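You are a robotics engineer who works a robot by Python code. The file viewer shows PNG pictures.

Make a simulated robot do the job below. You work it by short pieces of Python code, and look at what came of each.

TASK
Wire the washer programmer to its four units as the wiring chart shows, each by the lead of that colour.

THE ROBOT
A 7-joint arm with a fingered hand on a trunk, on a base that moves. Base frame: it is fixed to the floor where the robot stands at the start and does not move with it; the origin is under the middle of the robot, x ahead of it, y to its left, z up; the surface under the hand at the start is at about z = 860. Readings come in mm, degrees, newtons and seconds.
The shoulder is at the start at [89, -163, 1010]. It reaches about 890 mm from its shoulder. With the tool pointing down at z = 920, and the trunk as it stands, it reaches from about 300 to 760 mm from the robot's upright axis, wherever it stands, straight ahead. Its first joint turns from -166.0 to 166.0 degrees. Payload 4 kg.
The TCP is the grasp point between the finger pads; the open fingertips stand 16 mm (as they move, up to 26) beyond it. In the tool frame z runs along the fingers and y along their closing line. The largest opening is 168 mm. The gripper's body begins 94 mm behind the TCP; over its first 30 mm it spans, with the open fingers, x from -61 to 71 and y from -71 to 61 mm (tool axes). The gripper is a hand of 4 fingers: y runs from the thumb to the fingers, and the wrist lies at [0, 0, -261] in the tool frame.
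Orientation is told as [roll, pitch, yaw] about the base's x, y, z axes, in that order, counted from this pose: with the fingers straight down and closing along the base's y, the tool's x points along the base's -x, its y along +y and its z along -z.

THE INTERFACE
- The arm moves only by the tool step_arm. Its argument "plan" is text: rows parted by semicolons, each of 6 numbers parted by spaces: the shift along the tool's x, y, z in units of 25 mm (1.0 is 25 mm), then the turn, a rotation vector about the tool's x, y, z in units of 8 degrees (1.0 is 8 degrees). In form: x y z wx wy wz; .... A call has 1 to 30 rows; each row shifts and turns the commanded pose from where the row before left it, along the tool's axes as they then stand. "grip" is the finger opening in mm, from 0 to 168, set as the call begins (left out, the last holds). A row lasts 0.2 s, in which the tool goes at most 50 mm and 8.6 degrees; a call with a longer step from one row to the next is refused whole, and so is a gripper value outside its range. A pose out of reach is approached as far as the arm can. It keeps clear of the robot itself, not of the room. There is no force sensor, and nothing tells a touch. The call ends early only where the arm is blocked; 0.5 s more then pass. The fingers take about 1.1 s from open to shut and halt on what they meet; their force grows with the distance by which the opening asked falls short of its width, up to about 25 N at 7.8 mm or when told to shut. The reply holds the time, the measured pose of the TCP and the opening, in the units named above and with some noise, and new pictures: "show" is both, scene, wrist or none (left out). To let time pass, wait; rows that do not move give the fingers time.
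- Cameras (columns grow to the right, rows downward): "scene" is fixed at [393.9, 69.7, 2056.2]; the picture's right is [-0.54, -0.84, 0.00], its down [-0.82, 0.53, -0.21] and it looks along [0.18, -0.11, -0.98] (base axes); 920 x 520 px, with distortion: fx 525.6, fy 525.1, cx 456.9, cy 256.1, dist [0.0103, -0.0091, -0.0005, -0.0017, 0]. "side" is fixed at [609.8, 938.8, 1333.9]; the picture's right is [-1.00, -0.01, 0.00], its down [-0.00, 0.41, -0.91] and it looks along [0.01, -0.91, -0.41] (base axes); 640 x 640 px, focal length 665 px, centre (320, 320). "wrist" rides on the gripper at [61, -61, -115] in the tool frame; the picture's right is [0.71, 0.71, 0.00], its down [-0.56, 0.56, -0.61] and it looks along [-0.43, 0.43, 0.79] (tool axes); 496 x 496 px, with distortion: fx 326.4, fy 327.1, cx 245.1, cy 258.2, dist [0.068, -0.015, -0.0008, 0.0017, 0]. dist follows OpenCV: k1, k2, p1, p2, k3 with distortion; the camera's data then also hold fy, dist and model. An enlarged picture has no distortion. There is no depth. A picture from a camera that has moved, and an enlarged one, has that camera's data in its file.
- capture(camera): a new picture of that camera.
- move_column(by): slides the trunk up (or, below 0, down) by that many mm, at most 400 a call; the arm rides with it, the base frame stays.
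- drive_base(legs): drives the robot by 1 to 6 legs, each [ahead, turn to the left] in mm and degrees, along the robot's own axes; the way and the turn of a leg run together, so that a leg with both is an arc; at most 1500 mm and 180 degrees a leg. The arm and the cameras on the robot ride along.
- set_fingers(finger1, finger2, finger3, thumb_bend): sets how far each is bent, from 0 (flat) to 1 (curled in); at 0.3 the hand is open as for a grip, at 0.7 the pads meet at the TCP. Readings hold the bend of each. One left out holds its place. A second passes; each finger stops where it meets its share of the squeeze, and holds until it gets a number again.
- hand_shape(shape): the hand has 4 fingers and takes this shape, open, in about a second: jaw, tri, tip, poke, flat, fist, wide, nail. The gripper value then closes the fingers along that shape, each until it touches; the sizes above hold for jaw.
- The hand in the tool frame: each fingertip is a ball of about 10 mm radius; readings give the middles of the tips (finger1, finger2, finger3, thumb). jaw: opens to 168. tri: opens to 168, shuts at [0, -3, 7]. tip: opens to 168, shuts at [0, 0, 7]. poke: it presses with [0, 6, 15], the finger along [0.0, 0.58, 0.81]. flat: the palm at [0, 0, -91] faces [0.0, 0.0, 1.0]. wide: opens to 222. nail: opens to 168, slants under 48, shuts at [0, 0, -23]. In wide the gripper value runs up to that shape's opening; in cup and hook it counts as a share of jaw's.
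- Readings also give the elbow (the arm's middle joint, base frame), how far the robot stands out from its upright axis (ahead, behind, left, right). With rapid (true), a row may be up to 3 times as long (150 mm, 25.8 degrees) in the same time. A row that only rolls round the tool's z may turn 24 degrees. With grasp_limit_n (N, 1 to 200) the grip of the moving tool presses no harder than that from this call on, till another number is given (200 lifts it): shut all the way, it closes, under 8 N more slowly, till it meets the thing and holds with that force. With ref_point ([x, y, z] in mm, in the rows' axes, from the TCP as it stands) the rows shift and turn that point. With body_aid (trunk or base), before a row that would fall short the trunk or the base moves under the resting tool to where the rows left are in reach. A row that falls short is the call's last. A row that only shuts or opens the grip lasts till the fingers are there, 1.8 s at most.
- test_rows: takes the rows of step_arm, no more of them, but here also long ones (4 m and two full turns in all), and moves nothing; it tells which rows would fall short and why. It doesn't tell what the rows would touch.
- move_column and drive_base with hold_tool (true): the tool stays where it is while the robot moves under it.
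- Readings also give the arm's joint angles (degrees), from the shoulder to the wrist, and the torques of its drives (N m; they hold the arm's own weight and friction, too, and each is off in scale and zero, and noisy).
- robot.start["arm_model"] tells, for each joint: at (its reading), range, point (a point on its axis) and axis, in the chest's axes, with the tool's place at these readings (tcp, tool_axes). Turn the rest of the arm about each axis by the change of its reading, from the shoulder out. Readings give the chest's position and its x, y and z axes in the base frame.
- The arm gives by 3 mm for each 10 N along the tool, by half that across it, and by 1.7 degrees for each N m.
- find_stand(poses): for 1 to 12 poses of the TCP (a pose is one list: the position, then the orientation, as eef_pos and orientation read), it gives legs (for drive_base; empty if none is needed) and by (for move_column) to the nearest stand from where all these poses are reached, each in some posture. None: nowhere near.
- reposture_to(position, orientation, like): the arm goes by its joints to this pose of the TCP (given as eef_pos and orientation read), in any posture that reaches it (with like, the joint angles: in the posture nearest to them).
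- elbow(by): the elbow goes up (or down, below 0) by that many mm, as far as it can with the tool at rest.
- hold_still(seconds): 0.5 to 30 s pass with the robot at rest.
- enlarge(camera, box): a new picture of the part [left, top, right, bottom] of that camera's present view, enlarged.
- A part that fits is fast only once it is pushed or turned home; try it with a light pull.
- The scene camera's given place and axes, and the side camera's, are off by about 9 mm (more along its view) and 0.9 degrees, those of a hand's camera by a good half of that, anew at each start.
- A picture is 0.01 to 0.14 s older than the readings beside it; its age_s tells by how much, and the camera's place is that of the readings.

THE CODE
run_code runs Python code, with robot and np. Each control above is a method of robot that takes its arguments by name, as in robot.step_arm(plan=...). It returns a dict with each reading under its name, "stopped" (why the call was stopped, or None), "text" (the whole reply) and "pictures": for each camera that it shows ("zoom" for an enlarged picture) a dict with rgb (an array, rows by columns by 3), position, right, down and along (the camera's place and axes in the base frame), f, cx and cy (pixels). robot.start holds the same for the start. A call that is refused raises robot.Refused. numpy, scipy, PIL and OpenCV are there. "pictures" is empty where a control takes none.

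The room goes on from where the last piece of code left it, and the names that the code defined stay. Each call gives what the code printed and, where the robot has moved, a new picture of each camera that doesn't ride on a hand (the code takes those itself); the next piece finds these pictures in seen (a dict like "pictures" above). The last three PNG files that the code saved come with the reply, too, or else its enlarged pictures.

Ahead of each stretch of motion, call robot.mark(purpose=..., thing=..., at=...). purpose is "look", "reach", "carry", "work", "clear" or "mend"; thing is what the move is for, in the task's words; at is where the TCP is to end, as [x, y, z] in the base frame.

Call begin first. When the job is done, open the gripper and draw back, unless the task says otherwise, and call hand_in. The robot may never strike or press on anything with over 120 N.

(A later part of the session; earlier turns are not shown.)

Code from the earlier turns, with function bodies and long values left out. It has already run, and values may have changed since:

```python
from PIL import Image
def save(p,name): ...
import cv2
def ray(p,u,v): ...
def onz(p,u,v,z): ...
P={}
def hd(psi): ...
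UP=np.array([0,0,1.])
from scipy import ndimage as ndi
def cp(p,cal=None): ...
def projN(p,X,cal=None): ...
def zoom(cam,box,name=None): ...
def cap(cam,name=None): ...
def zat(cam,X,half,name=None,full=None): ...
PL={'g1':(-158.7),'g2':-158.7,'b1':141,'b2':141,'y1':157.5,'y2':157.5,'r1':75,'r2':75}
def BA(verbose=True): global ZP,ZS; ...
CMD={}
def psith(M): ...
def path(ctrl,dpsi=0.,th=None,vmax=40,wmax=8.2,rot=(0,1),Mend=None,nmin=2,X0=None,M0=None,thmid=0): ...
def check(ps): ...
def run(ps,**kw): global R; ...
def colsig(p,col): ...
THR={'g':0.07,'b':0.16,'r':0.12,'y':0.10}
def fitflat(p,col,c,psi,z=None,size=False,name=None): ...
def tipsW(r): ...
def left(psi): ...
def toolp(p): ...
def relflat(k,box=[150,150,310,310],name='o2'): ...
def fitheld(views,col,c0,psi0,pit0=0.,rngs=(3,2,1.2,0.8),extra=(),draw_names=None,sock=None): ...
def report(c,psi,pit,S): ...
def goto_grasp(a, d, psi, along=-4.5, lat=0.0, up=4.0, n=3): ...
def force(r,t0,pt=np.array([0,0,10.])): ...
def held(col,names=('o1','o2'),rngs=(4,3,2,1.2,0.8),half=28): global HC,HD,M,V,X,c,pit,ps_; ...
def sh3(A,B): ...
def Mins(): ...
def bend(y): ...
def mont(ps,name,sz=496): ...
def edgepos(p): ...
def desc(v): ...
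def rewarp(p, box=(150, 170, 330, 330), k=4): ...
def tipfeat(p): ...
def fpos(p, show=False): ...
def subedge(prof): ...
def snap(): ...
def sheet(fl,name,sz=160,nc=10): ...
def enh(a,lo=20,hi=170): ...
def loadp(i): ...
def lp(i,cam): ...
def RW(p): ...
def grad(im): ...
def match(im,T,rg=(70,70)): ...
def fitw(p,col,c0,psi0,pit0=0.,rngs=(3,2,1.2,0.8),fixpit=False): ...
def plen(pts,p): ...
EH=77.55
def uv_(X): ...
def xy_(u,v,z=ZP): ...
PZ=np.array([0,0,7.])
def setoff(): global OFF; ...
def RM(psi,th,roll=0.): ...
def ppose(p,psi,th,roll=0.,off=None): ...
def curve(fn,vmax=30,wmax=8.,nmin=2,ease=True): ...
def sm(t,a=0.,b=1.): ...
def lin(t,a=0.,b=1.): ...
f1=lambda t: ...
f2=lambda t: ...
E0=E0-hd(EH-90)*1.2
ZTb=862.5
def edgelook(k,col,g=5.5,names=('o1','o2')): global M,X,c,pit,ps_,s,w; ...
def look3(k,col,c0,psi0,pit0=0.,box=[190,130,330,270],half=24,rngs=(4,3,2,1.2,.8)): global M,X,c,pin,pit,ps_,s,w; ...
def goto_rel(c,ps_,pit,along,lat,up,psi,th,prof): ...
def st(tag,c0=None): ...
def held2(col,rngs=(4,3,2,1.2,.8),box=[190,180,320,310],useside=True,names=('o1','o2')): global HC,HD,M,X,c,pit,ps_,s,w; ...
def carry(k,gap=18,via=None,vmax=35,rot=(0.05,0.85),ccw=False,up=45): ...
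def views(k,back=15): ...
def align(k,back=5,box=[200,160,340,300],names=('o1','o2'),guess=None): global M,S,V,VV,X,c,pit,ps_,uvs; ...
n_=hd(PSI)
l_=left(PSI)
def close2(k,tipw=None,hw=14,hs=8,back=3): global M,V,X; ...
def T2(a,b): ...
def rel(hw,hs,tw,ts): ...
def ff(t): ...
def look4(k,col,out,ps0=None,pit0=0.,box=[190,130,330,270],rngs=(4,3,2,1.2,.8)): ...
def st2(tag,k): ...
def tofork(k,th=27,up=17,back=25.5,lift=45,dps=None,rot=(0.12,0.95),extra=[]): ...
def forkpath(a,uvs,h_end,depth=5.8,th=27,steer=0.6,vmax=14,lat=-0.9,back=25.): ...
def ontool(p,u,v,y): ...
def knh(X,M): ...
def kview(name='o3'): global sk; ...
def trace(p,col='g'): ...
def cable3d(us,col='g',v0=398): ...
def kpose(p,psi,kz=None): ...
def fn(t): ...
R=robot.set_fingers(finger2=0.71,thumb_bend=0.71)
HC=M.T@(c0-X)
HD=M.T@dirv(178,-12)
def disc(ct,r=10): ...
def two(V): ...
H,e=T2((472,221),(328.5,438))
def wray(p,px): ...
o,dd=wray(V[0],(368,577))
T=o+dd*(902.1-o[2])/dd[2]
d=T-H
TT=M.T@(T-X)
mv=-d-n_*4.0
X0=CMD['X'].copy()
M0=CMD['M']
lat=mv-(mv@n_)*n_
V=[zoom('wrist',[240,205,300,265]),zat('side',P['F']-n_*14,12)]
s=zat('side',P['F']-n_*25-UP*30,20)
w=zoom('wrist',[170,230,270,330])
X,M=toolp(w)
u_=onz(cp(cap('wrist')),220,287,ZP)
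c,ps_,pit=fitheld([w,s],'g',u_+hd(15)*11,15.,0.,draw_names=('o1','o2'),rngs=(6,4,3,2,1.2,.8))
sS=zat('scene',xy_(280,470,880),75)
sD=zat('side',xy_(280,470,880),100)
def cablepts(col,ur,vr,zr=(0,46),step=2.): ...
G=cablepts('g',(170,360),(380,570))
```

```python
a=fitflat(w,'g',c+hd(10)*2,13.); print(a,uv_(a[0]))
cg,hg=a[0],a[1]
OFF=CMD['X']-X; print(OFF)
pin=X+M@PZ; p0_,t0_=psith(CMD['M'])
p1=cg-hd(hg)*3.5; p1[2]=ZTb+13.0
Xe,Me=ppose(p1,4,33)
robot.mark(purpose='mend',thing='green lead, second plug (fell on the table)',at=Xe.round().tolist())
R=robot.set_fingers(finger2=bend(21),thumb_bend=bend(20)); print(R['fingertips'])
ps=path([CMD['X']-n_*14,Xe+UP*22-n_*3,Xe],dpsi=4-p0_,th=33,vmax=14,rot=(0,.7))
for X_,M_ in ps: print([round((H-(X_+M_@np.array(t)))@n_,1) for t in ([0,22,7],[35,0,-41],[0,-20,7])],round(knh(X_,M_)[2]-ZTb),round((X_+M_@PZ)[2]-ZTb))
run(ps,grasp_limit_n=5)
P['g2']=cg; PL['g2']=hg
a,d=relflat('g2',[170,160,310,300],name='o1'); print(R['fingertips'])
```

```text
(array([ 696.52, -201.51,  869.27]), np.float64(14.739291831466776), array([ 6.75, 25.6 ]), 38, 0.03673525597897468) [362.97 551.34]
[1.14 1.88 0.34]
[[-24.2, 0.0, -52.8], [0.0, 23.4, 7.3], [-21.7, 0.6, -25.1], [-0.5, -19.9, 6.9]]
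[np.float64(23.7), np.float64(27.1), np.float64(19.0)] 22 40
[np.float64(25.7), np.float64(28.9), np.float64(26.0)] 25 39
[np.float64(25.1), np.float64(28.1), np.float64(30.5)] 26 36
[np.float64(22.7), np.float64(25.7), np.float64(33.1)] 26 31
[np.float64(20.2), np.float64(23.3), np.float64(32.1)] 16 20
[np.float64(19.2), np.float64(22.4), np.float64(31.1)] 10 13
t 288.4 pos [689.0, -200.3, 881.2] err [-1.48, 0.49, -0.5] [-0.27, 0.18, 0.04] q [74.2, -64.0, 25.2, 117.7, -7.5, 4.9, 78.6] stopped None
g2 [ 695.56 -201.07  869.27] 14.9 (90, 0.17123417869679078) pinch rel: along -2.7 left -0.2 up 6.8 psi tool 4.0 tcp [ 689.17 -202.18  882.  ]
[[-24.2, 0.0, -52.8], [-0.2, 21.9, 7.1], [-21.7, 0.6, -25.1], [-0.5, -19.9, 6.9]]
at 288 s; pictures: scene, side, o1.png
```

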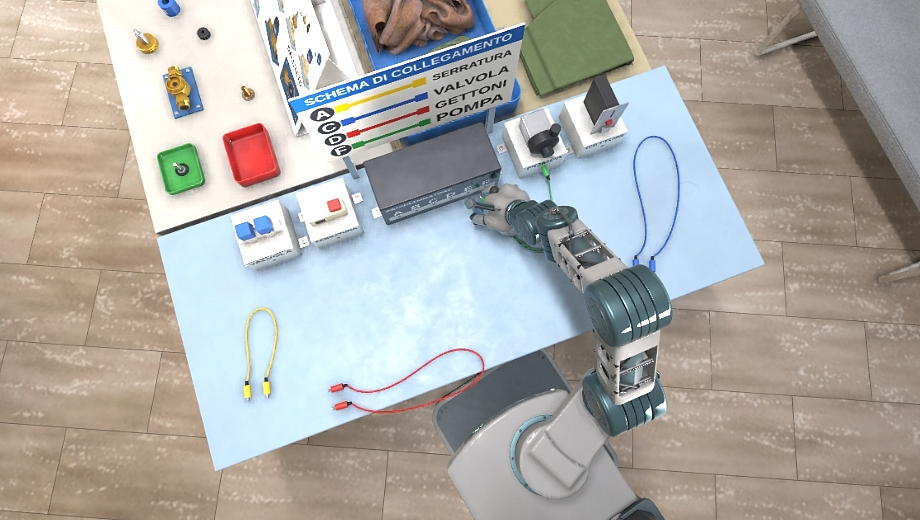

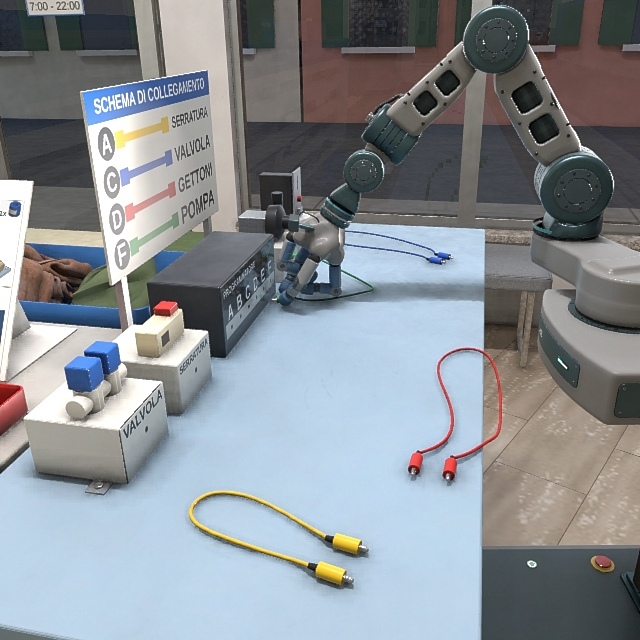

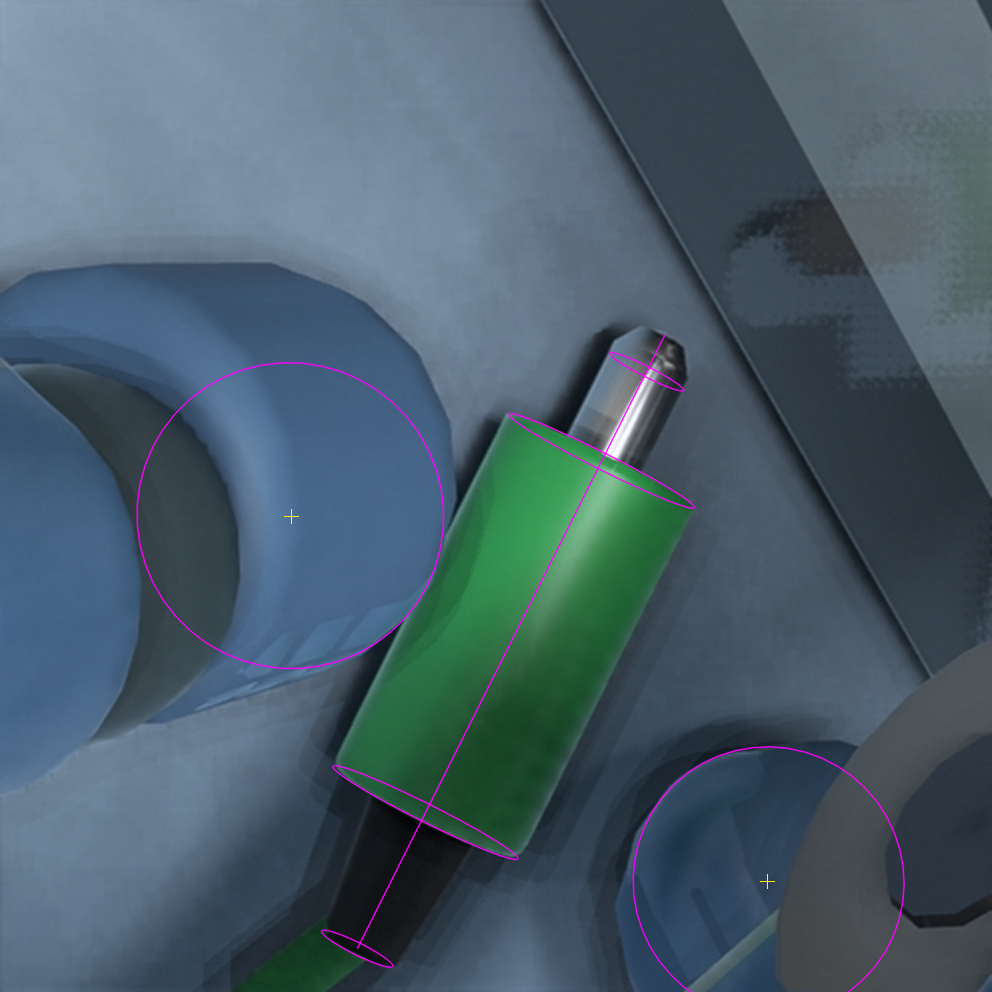

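```python
X,M=toolp(cap('wrist')); OFF=CMD['X']-X; pin=X+M@PZ
p1=a[0]+hd(a[1])*1.0; p1[2]=ZTb+12.6
run([ppose(p1,7,32)])
R=robot.set_fingers(finger2=bend(12.0),thumb_bend=bend(12.0)); print(R['fingertips'])
p2=p1-n_*32+l_*8
robot.mark(purpose='mend',thing='green lead, second plug (draw it away from the face)',at=ppose(p2,25,31)[0].round().tolist())
run(curve(lambda t: ppose(p1+(p2-p1)*t,7+18*t,32-t),vmax=9))
P['g2']=p2*[1,1,0]+UP*ZP; PL['g2']=30.
a,d=relflat('g2',[170,140,330,300],name='o1'); print(R['fingertips'],uv_(a[0]))
```

```text
t 289.1 pos [691.3, -200.8, 879.2] err [-2.86, -0.93, -1.54] [-0.24, -0.13, -0.06] q [74.0, -62.6, 26.3, 115.6, -9.5, 7.3, 75.5] stopped None
[[-24.2, 0.0, -52.8], [-0.5, 18.6, 7.2], [-21.7, 0.6, -25.1], [0.0, -15.1, 6.9]]
t 291.7 pos [662.9, -185.7, 880.1] err [-2.14, 0.55, -0.7] [-0.12, 0.05, 0.35] q [78.1, -60.6, 26.9, 114.6, -20.9, 13.7, 56.8] stopped None
g2 [ 666.57 -184.7   869.27] 27.8 (29, 0.0656293254083709) pinch rel: along -1.5 left -1.2 up 5.4 psi tool 25.1 tcp [ 662.5  -188.    880.72]
[[-24.2, 0.0, -52.8], [-0.4, 13.6, 7.4], [-21.7, 0.6, -25.1], [0.5, -14.5, 6.7]] [330.09 561.31]
at 293 s; pictures: scene, side, o1.png
```

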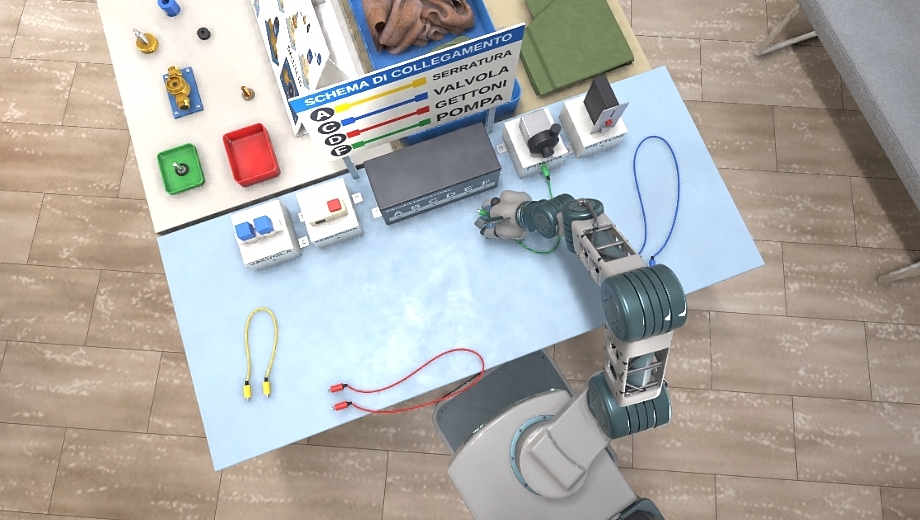

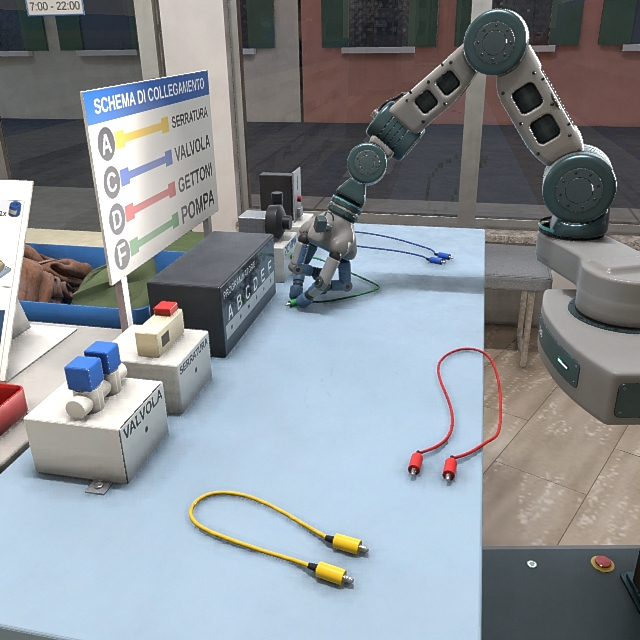

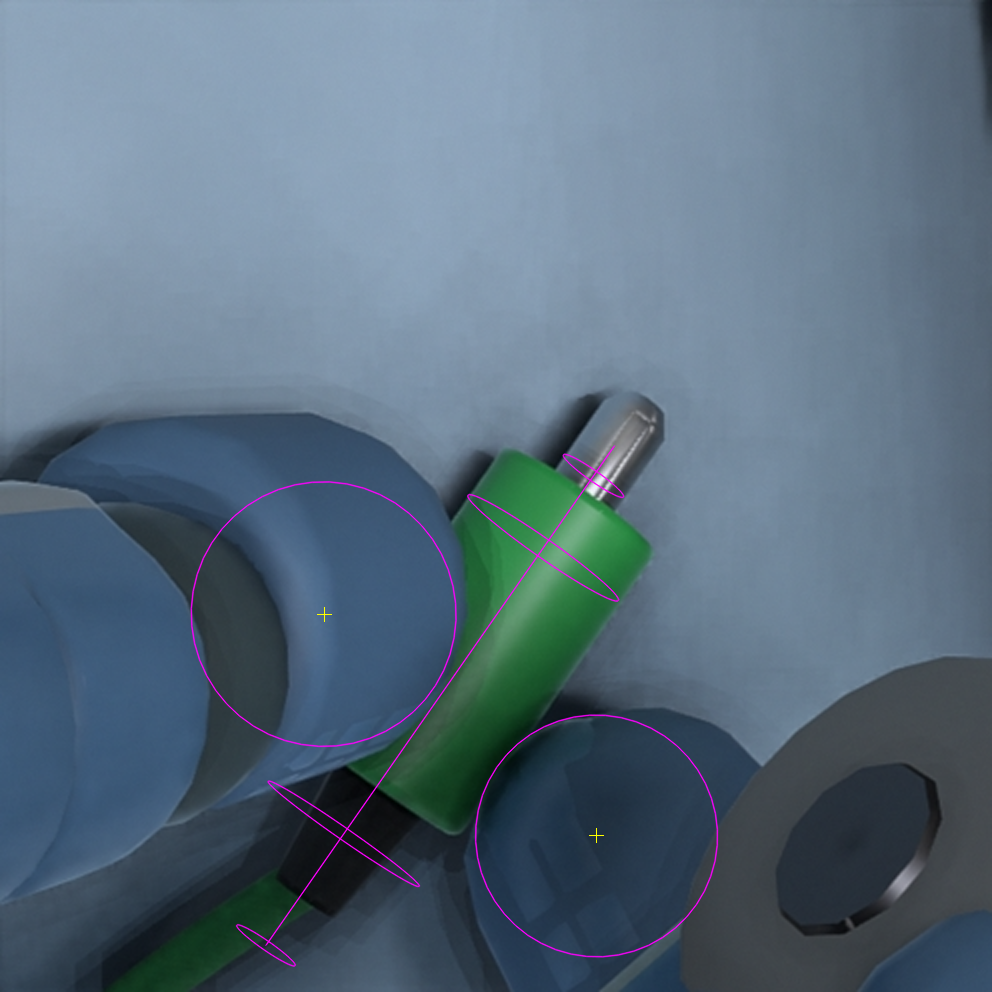

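```python
P['g2']=a[0]+hd(a[1])*4.3; PL['g2']=a[1]
a,d=relflat('g2',[170,140,330,300],name=None)
X,M=toolp(cap('wrist')); pin=X+M@PZ; pc=CMD['X']+CMD['M']@PZ-OFF
def arcfn(p0,h0,h1,rho,fwd=0.,th0=31,th1=29,dz=0.,rel0=0.):
    ts=np.linspace(0,1,201); hs=h0+(h1-h0)*ts
    v=np.array([left(h)*rho*np.radians(h1-h0)+hd(h)*fwd for h in hs]); pts=p0+np.vstack([[0,0,0],np.cumsum((v[1:]+v[:-1])/2,0)/200])
    return lambda t: ppose(np.array([np.interp(t,ts,pts[:,i]) for i in range(3)])+UP*dz*min(1,t*4),h0+(h1-h0)*t,th0+(th1-th0)*t)
fn=arcfn(pc,25,95,125,fwd=8,dz=0.5); ps=curve(fn,vmax=16,wmax=7); print(len(ps),check(ps),[uv_(fn(t)[0]).round() for t in(0,.25,.5,.75,1)])
robot.mark(purpose='mend',thing='green lead, second plug (back to the table edge)',at=ps[-1][0].round().tolist())
run(ps)
def guess(k,along=-4,dpsi=0):
    X,M=toolp(cap('wrist')); h=psith(M)[0]+dpsi; P[k]=(X+M@PZ-hd(h)*along)*[1,1,0]+UP*ZP; PL[k]=h
guess('g2'); a,d=relflat('g2',[170,140,330,300],name='o1'); print(R['fingertips'],uv_(a[0]))
```

```text
g2 [ 670.45 -182.79  869.27] 27.1 (61, 0.10090669871267426) pinch rel: along -5.8 left -1.2 up 5.4 psi tool 25.1 tcp [ 662.54 -188.    880.7 ]
12 every row is in reach
fingertips at the last pose, as now bent (base frame): [[550.0, -157.0, 916.0], [560.0, -106.0, 875.0], [549.0, -141.0, 893.0], [533.0, -109.0, 876.0]] [array([329., 559.]), array([304., 587.]), array([271., 605.]), array([235., 612.]), array([198., 609.])]
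t 296.3 pos [544.4, -111.5, 881.3] err [-3.77, -1.6, -0.13] [0.19, 0.1, 0.05] q [81.1, -62.4, 32.3, 106.6, -40.2, 46.2, 4.8] stopped None
g2 [ 545.36 -102.71  869.27] 97.3 (63, 0.10037259827110093) pinch rel: along -5.9 left 0.0 up 7.6 psi tool 94.8 tcp [ 546.38 -111.99  882.97]
[[-24.2, 0.0, -52.8], [-0.7, 12.8, 5.8], [-21.7, 0.6, -25.1], [0.4, -13.6, 6.8]] [194.06 615.24]
at 298 s; pictures: scene, side, o1.png
```

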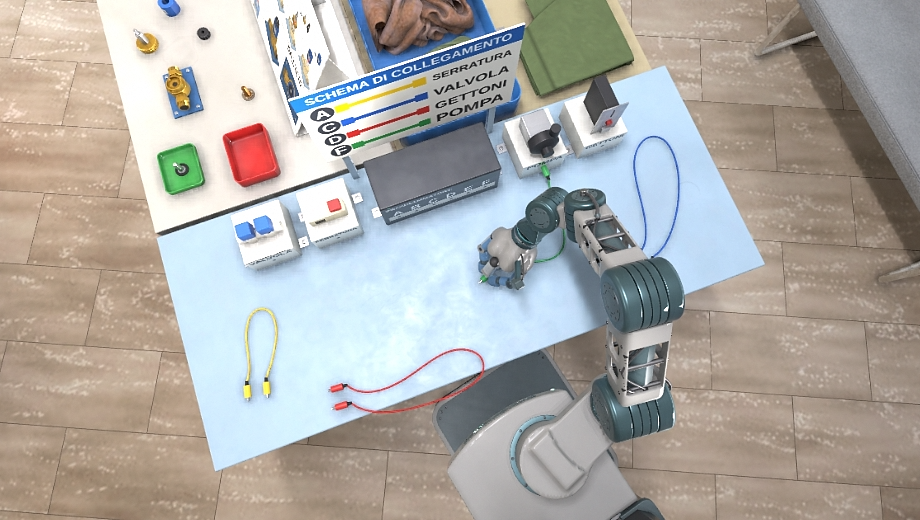

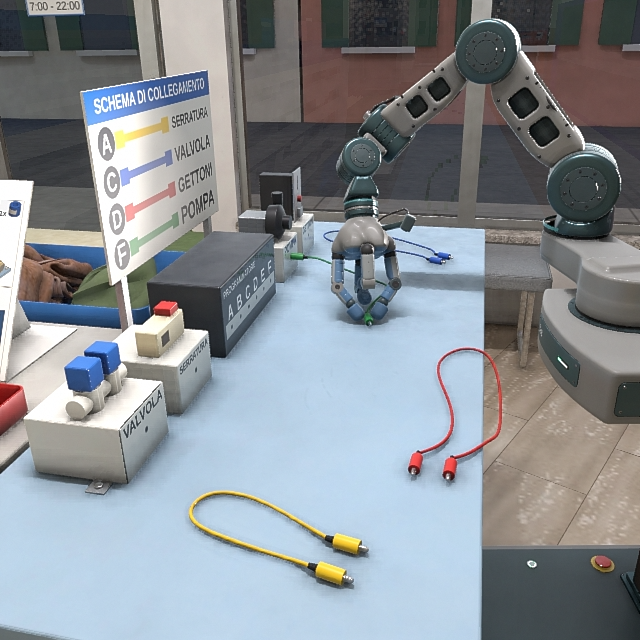

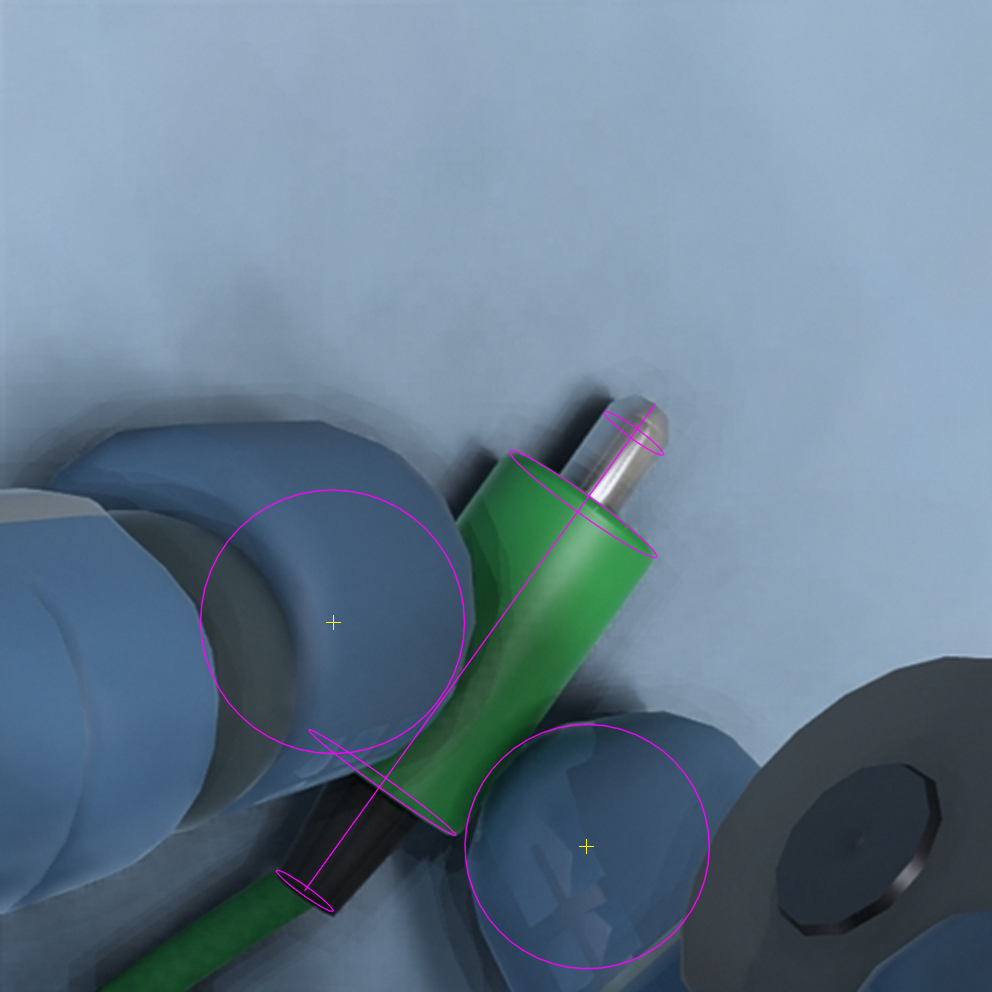

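```python
X,M=toolp(cap('wrist')); pin=X+M@PZ; OFF=CMD['X']-X; print(OFF,pin[2]-ZTb)
f0=arcfn(pin,95,171,200,th0=29,th1=30,dz=-1.0)
end=f0(1)[0]+f0(1)[1]@PZ-OFF; tgt=xy_(42,386,end[2]); print(uv_(end))
def fn(t):
    X_,M_=f0(t); return X_+(tgt-end)*t,M_
ps=curve(fn,vmax=20,wmax=7); print(len(ps),check(ps),[uv_(fn(t)[0]).round() for t in(0,.25,.5,.75,1)])
robot.mark(purpose='mend',thing='green lead, second plug (back to the table edge)',at=ps[-1][0].round().tolist())
run(ps)
guess('g2',-6); a,d=relflat('g2',[170,140,330,300],name='o1'); print(R['fingertips'],uv_(a[0]))
```

```text
[ 1.79  2.09 -1.55] 14.365737594570646
[ 56.37 406.81]
16 every row is in reach
fingertips at the last pose, as now bent (base frame): [[398.0, -301.0, 914.0], [350.0, -279.0, 875.0], [381.0, -298.0, 892.0], [345.0, -306.0, 875.0]] [array([198., 609.]), array([137., 574.]), array([ 88., 522.]), array([ 57., 458.]), array([ 47., 389.])]
t 301.3 pos [349.3, -293.6, 879.8] err [-3.4, -1.37, -0.57] [-0.0, -0.0, 0.1] q [103.6, -83.6, 31.6, 105.0, 17.9, 72.1, -116.5] stopped None
g2 [ 341.06 -293.99  869.27] 168.8 (64, 0.08022050052479415) pinch rel: along -6.9 left -1.1 up 6.6 psi tool 171.0 tcp [ 351.46 -294.81  881.91]
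[[-24.2, 0.0, -52.8], [-0.4, 14.6, 6.9], [-21.7, 0.6, -25.1], [-0.1, -13.8, 6.7]] [ 35.8  384.41]
at 301 s; pictures: scene, side, o1.png
```

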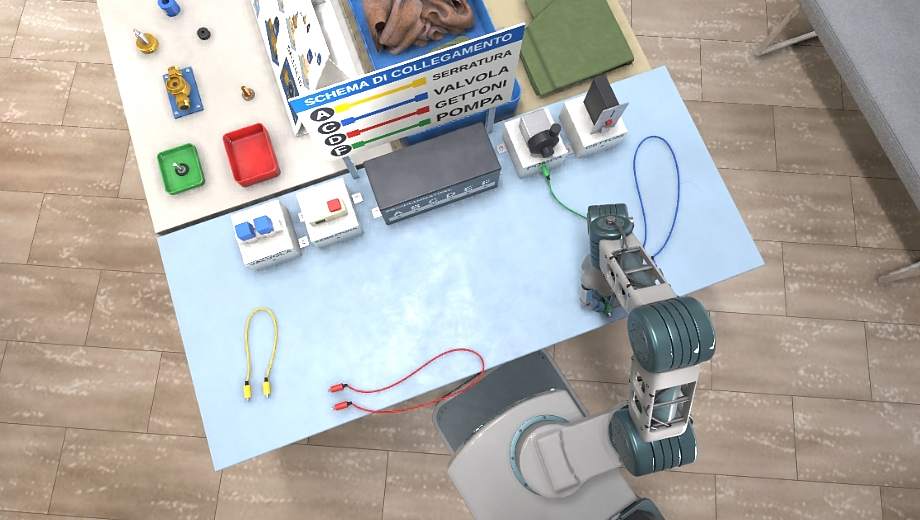

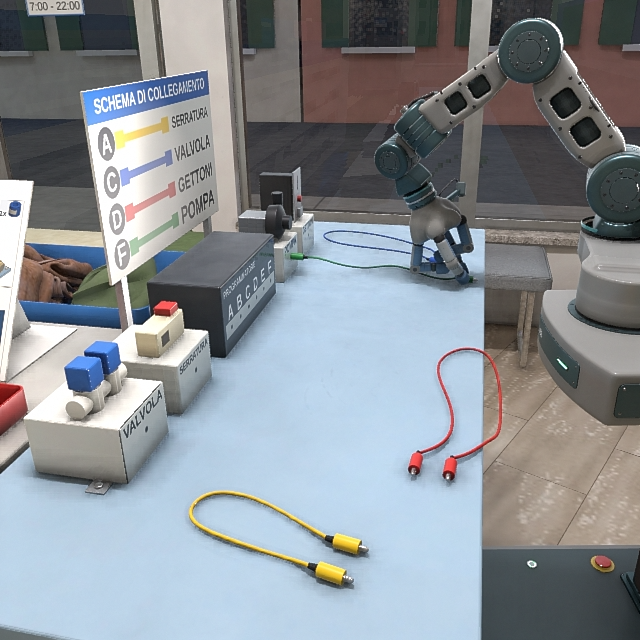

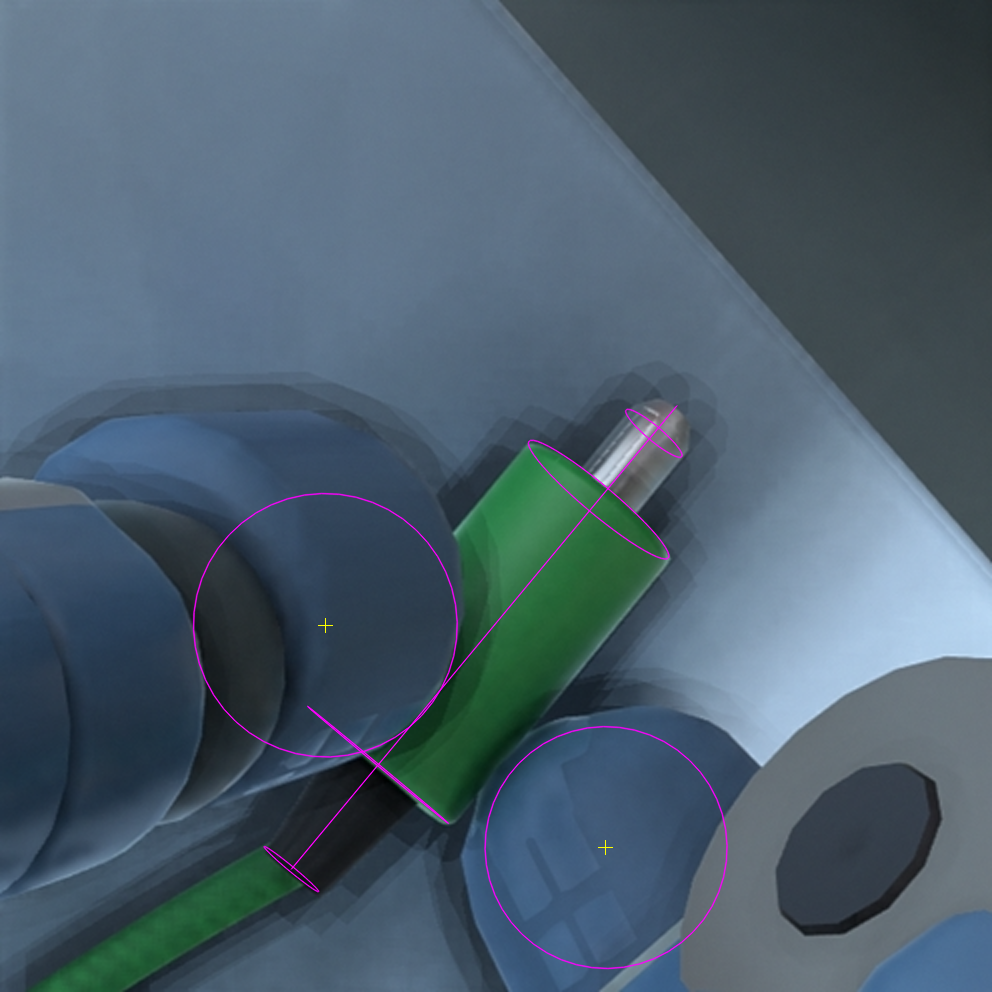

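```python
X,M=toolp(cap('wrist')); pin=X+M@PZ; OFF=CMD['X']-X; print(OFF,pin[2]-ZTb)
p0=pin.copy(); p1=xy_(4.5,384,ZTb+13.3)
robot.mark(purpose='carry',thing='green lead, second plug (to the edge)',at=ppose(p1,171,33)[0].round().tolist())
run(curve(lambda t: ppose(p0+(p1-p0)*t,171,30+3*t),vmax=9))
look3('g2','g',p1+hd(171)*4-UP*6.5,171.,-2,box=[170,140,330,300],rngs=(6,4,3,2,1.2,.8))
sS=zat('scene',xy_(190,398,880),75); sD=zat('side',xy_(190,398,885),100); print([tuple(map(lambda x: None if x is None else float(x),r)) for r in cable3d([30,45,105,120,135,150,165,180,210,240,300],v0=385)])
print(uv_(knh(X,M)),knh(X,M)[2]-ZTb); save(sS,'o3.png')
```

```text
[ 1.24  2.58 -1.54] 13.348880028130907
t 303.1 pos [312.1, -287.0, 879.9] err [-3.32, -1.34, -0.23] [-0.17, 0.03, 0.01] q [105.3, -85.3, 29.3, 111.1, 19.1, 71.2, -117.2] stopped None
edges [('wrist', 'body', 77), ('wrist', 'boot', 27), ('side', 'body', 5), ('side', 'boot', 18)] med res 0.062 rp 6.65
c [ 309.58 -289.05  869.92] uv [  4.   382.44] psi 175.4 pit -1.5 pinch along -1.8 left -1.5 up 6.5 pinch uv [  5.39 384.17] z 14.0 [-0.4, 14.6, 6.9] [-0.1, -13.8, 6.7]
[(30.0, 387.0, 7.0), (45.0, None, None), (105.0, None, None), (120.0, None, None), (135.0, None, None), (150.0, None, None), (165.0, 363.6, 4.2), (180.0, 363.3, 3.6), (210.0, 367.5, 2.8), (240.0, 379.6, 10.5), (300.0, 403.1, 32.3)]
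[ 98.96 389.76] 10.328743901784605
at 303 s; pictures: scene, side, o1.png, o2.png, o3.png
```

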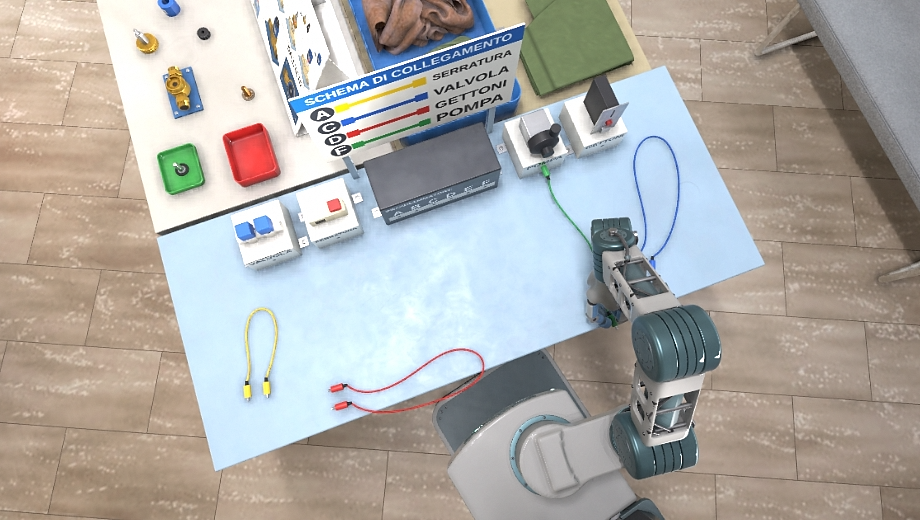

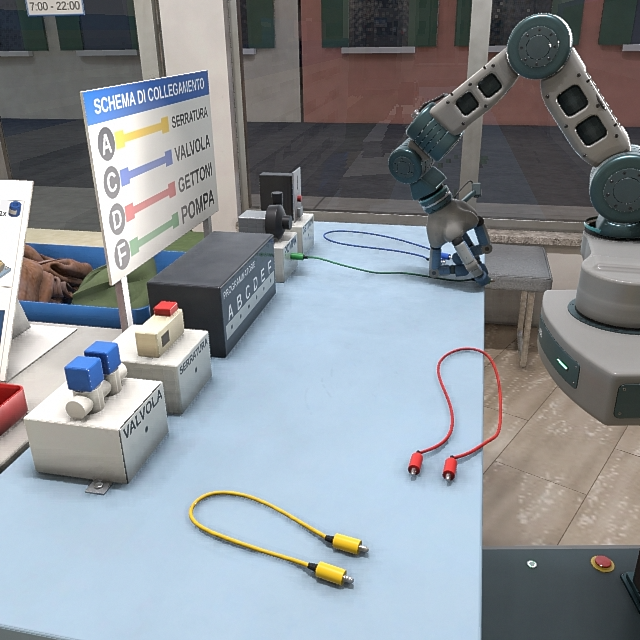

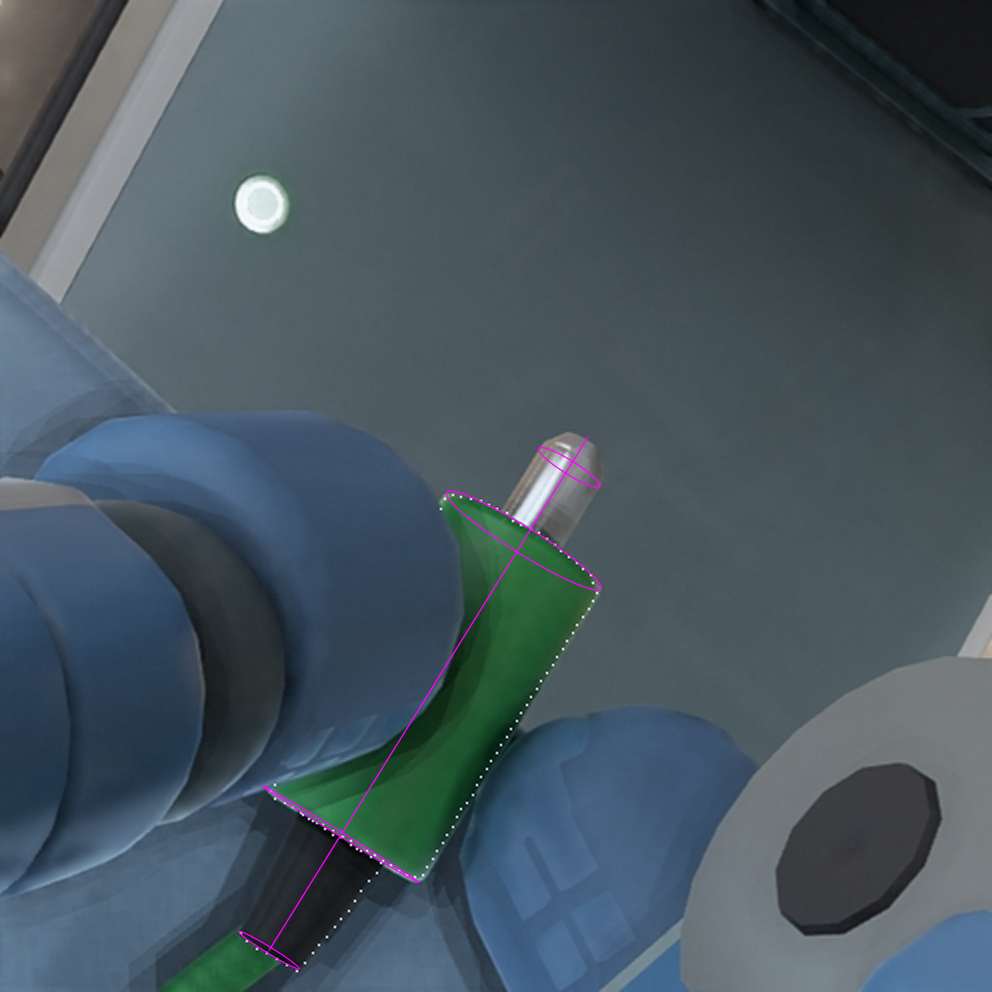

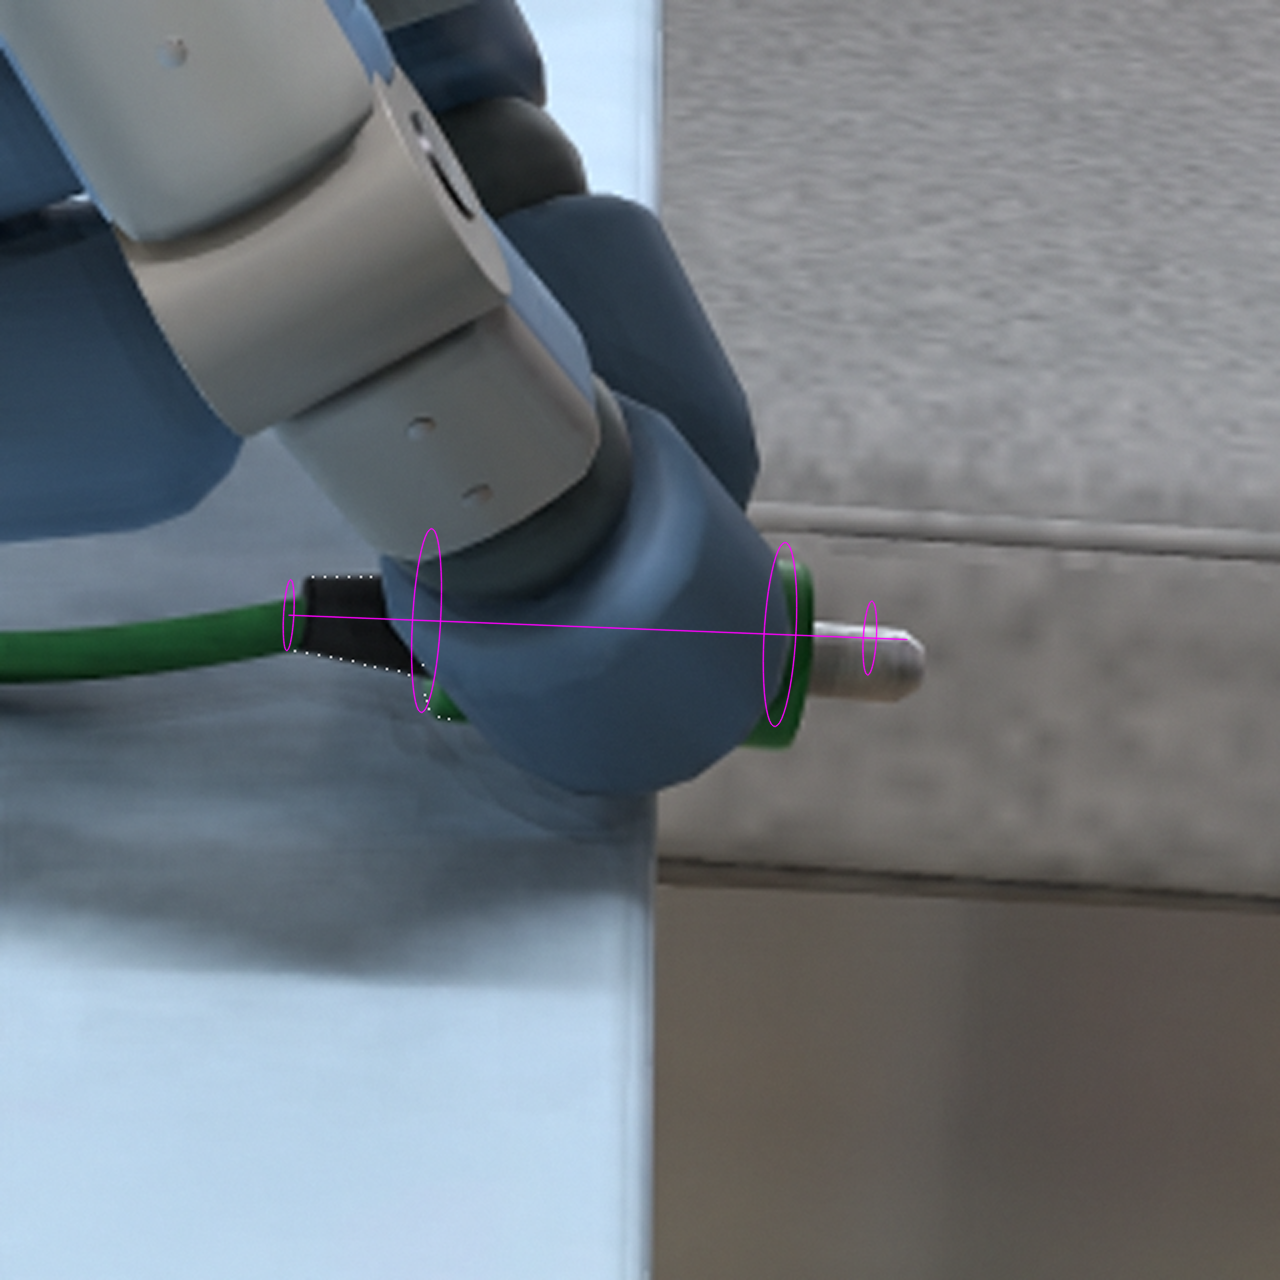

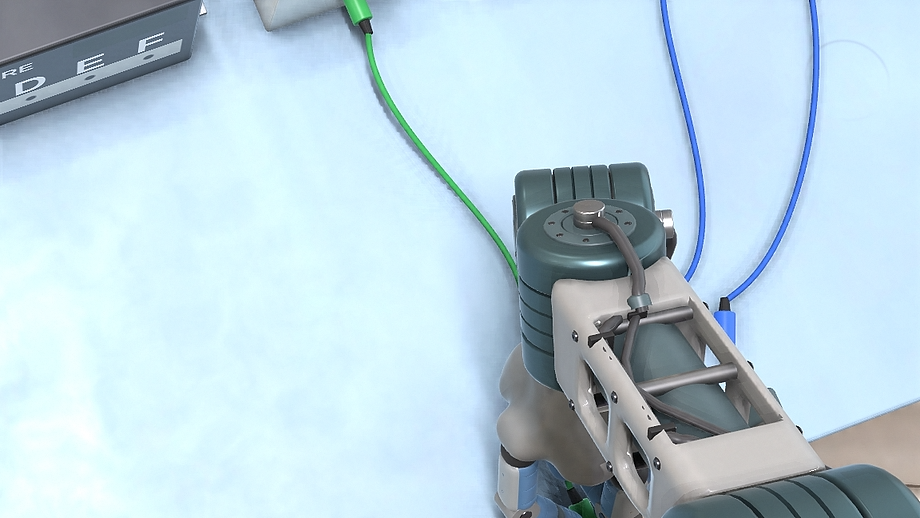

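```python
R=robot.set_fingers(finger2=bend(18.5),thumb_bend=bend(18.5))
P['g2']=xy_(6,383); PL['g2']=177.
a,d=relflat('g2',[170,160,330,320],name=None); print(uv_(a[0]))
X,M=toolp(cap('wrist')); pin=X+M@PZ; OFF=CMD['X']-X
p1=a[0]-hd(a[1])*24+left(a[1])*0.; p1[2]=ZTb+13.0; p0=pin.copy()
run(curve(lambda t: ppose(p0+(p1-p0)*t+UP*np.sin(np.pi*t),171,33-t),vmax=10))
R=robot.set_fingers(finger2=bend(11.5),thumb_bend=bend(11.3)); print(R['fingertips'])
X,M=toolp(cap('wrist')); pin=X+M@PZ; OFF=CMD['X']-X; print(uv_(pin),pin[2]-ZTb)
p0=pin.copy(); p1=xy_(8.3,385,ZTb+12.6)
run(curve(lambda t: ppose(p0+(p1-p0)*t,171-.5*t,32+t),vmax=7))
look3('g2','g',xy_(-9,383,ZTb+5),178.,-10,box=[190,130,330,270],rngs=(6,4,3,2,1.2,.8))
def ctrace(us,col='g',v0=385):
    global sS,sD
    sS=zat('scene',xy_(190,v0,880),75); sD=zat('side',xy_(190,v0,885),100)
    print([tuple(map(lambda x: None if x is None else float(x),r)) for r in cable3d(us,col,v0=v0)])
ctrace([30,45,105,120,135,150,165,180,210,240,300])
print(uv_(knh(X,M)),knh(X,M)[2]-ZTb); save(sS,'o3.png')
```

```text
g2 [ 311.34 -288.85  869.27] 177.7 (84, 0.09956805979134958) pinch rel: along 0.0 left -1.1 up 7.2 psi tool 170.9 tcp [ 315.12 -288.3   882.31]
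[  5.67 383.02]
t 305.6 pos [337.4, -287.5, 880.1] err [-1.87, 0.26, 0.84] [0.23, 0.37, -0.11] q [102.5, -83.0, 31.2, 107.6, 18.2, 72.4, -116.3] stopped None
[[-24.2, 0.0, -52.8], [-0.4, 14.9, 6.5], [-21.7, 0.6, -25.1], [-0.2, -14.4, 6.4]]
[ 28.97 389.39] 12.99401428105648
t 308.6 pos [317.5, -289.8, 879.0] err [-0.72, -2.19, 0.19] [-0.15, 0.13, 0.01] q [105.3, -85.0, 30.1, 110.0, 19.0, 71.4, -117.1] stopped None
edges [('wrist', 'body', 68), ('wrist', 'boot', 11), ('side', 'body', 73), ('side', 'boot', 0)] med res 0.091 rp 6.58
c [ 295.78 -286.58  866.98] uv [-10.01 381.88] psi 173.5 pit -12.3 pinch along -20.9 left -0.7 up 2.2 pinch uv [  9.81 384.68] z 11.1 [-0.5, 12.4, 6.5] [-0.1, -12.0, 7.1]
[(30.0, 383.8, 6.7), (45.0, None, None), (105.0, None, None), (120.0, None, None), (135.0, 383.6, 10.2), (150.0, 384.0, 11.5), (165.0, 384.7, 12.6), (180.0, 386.3, 13.8), (210.0, 390.3, 17.2), (240.0, 394.8, 23.3), (300.0, 403.5, 34.7)]
[103.39 389.59] 7.54017404421711
at 309 s; pictures: scene, side, o1.png, o2.png, o3.png
```

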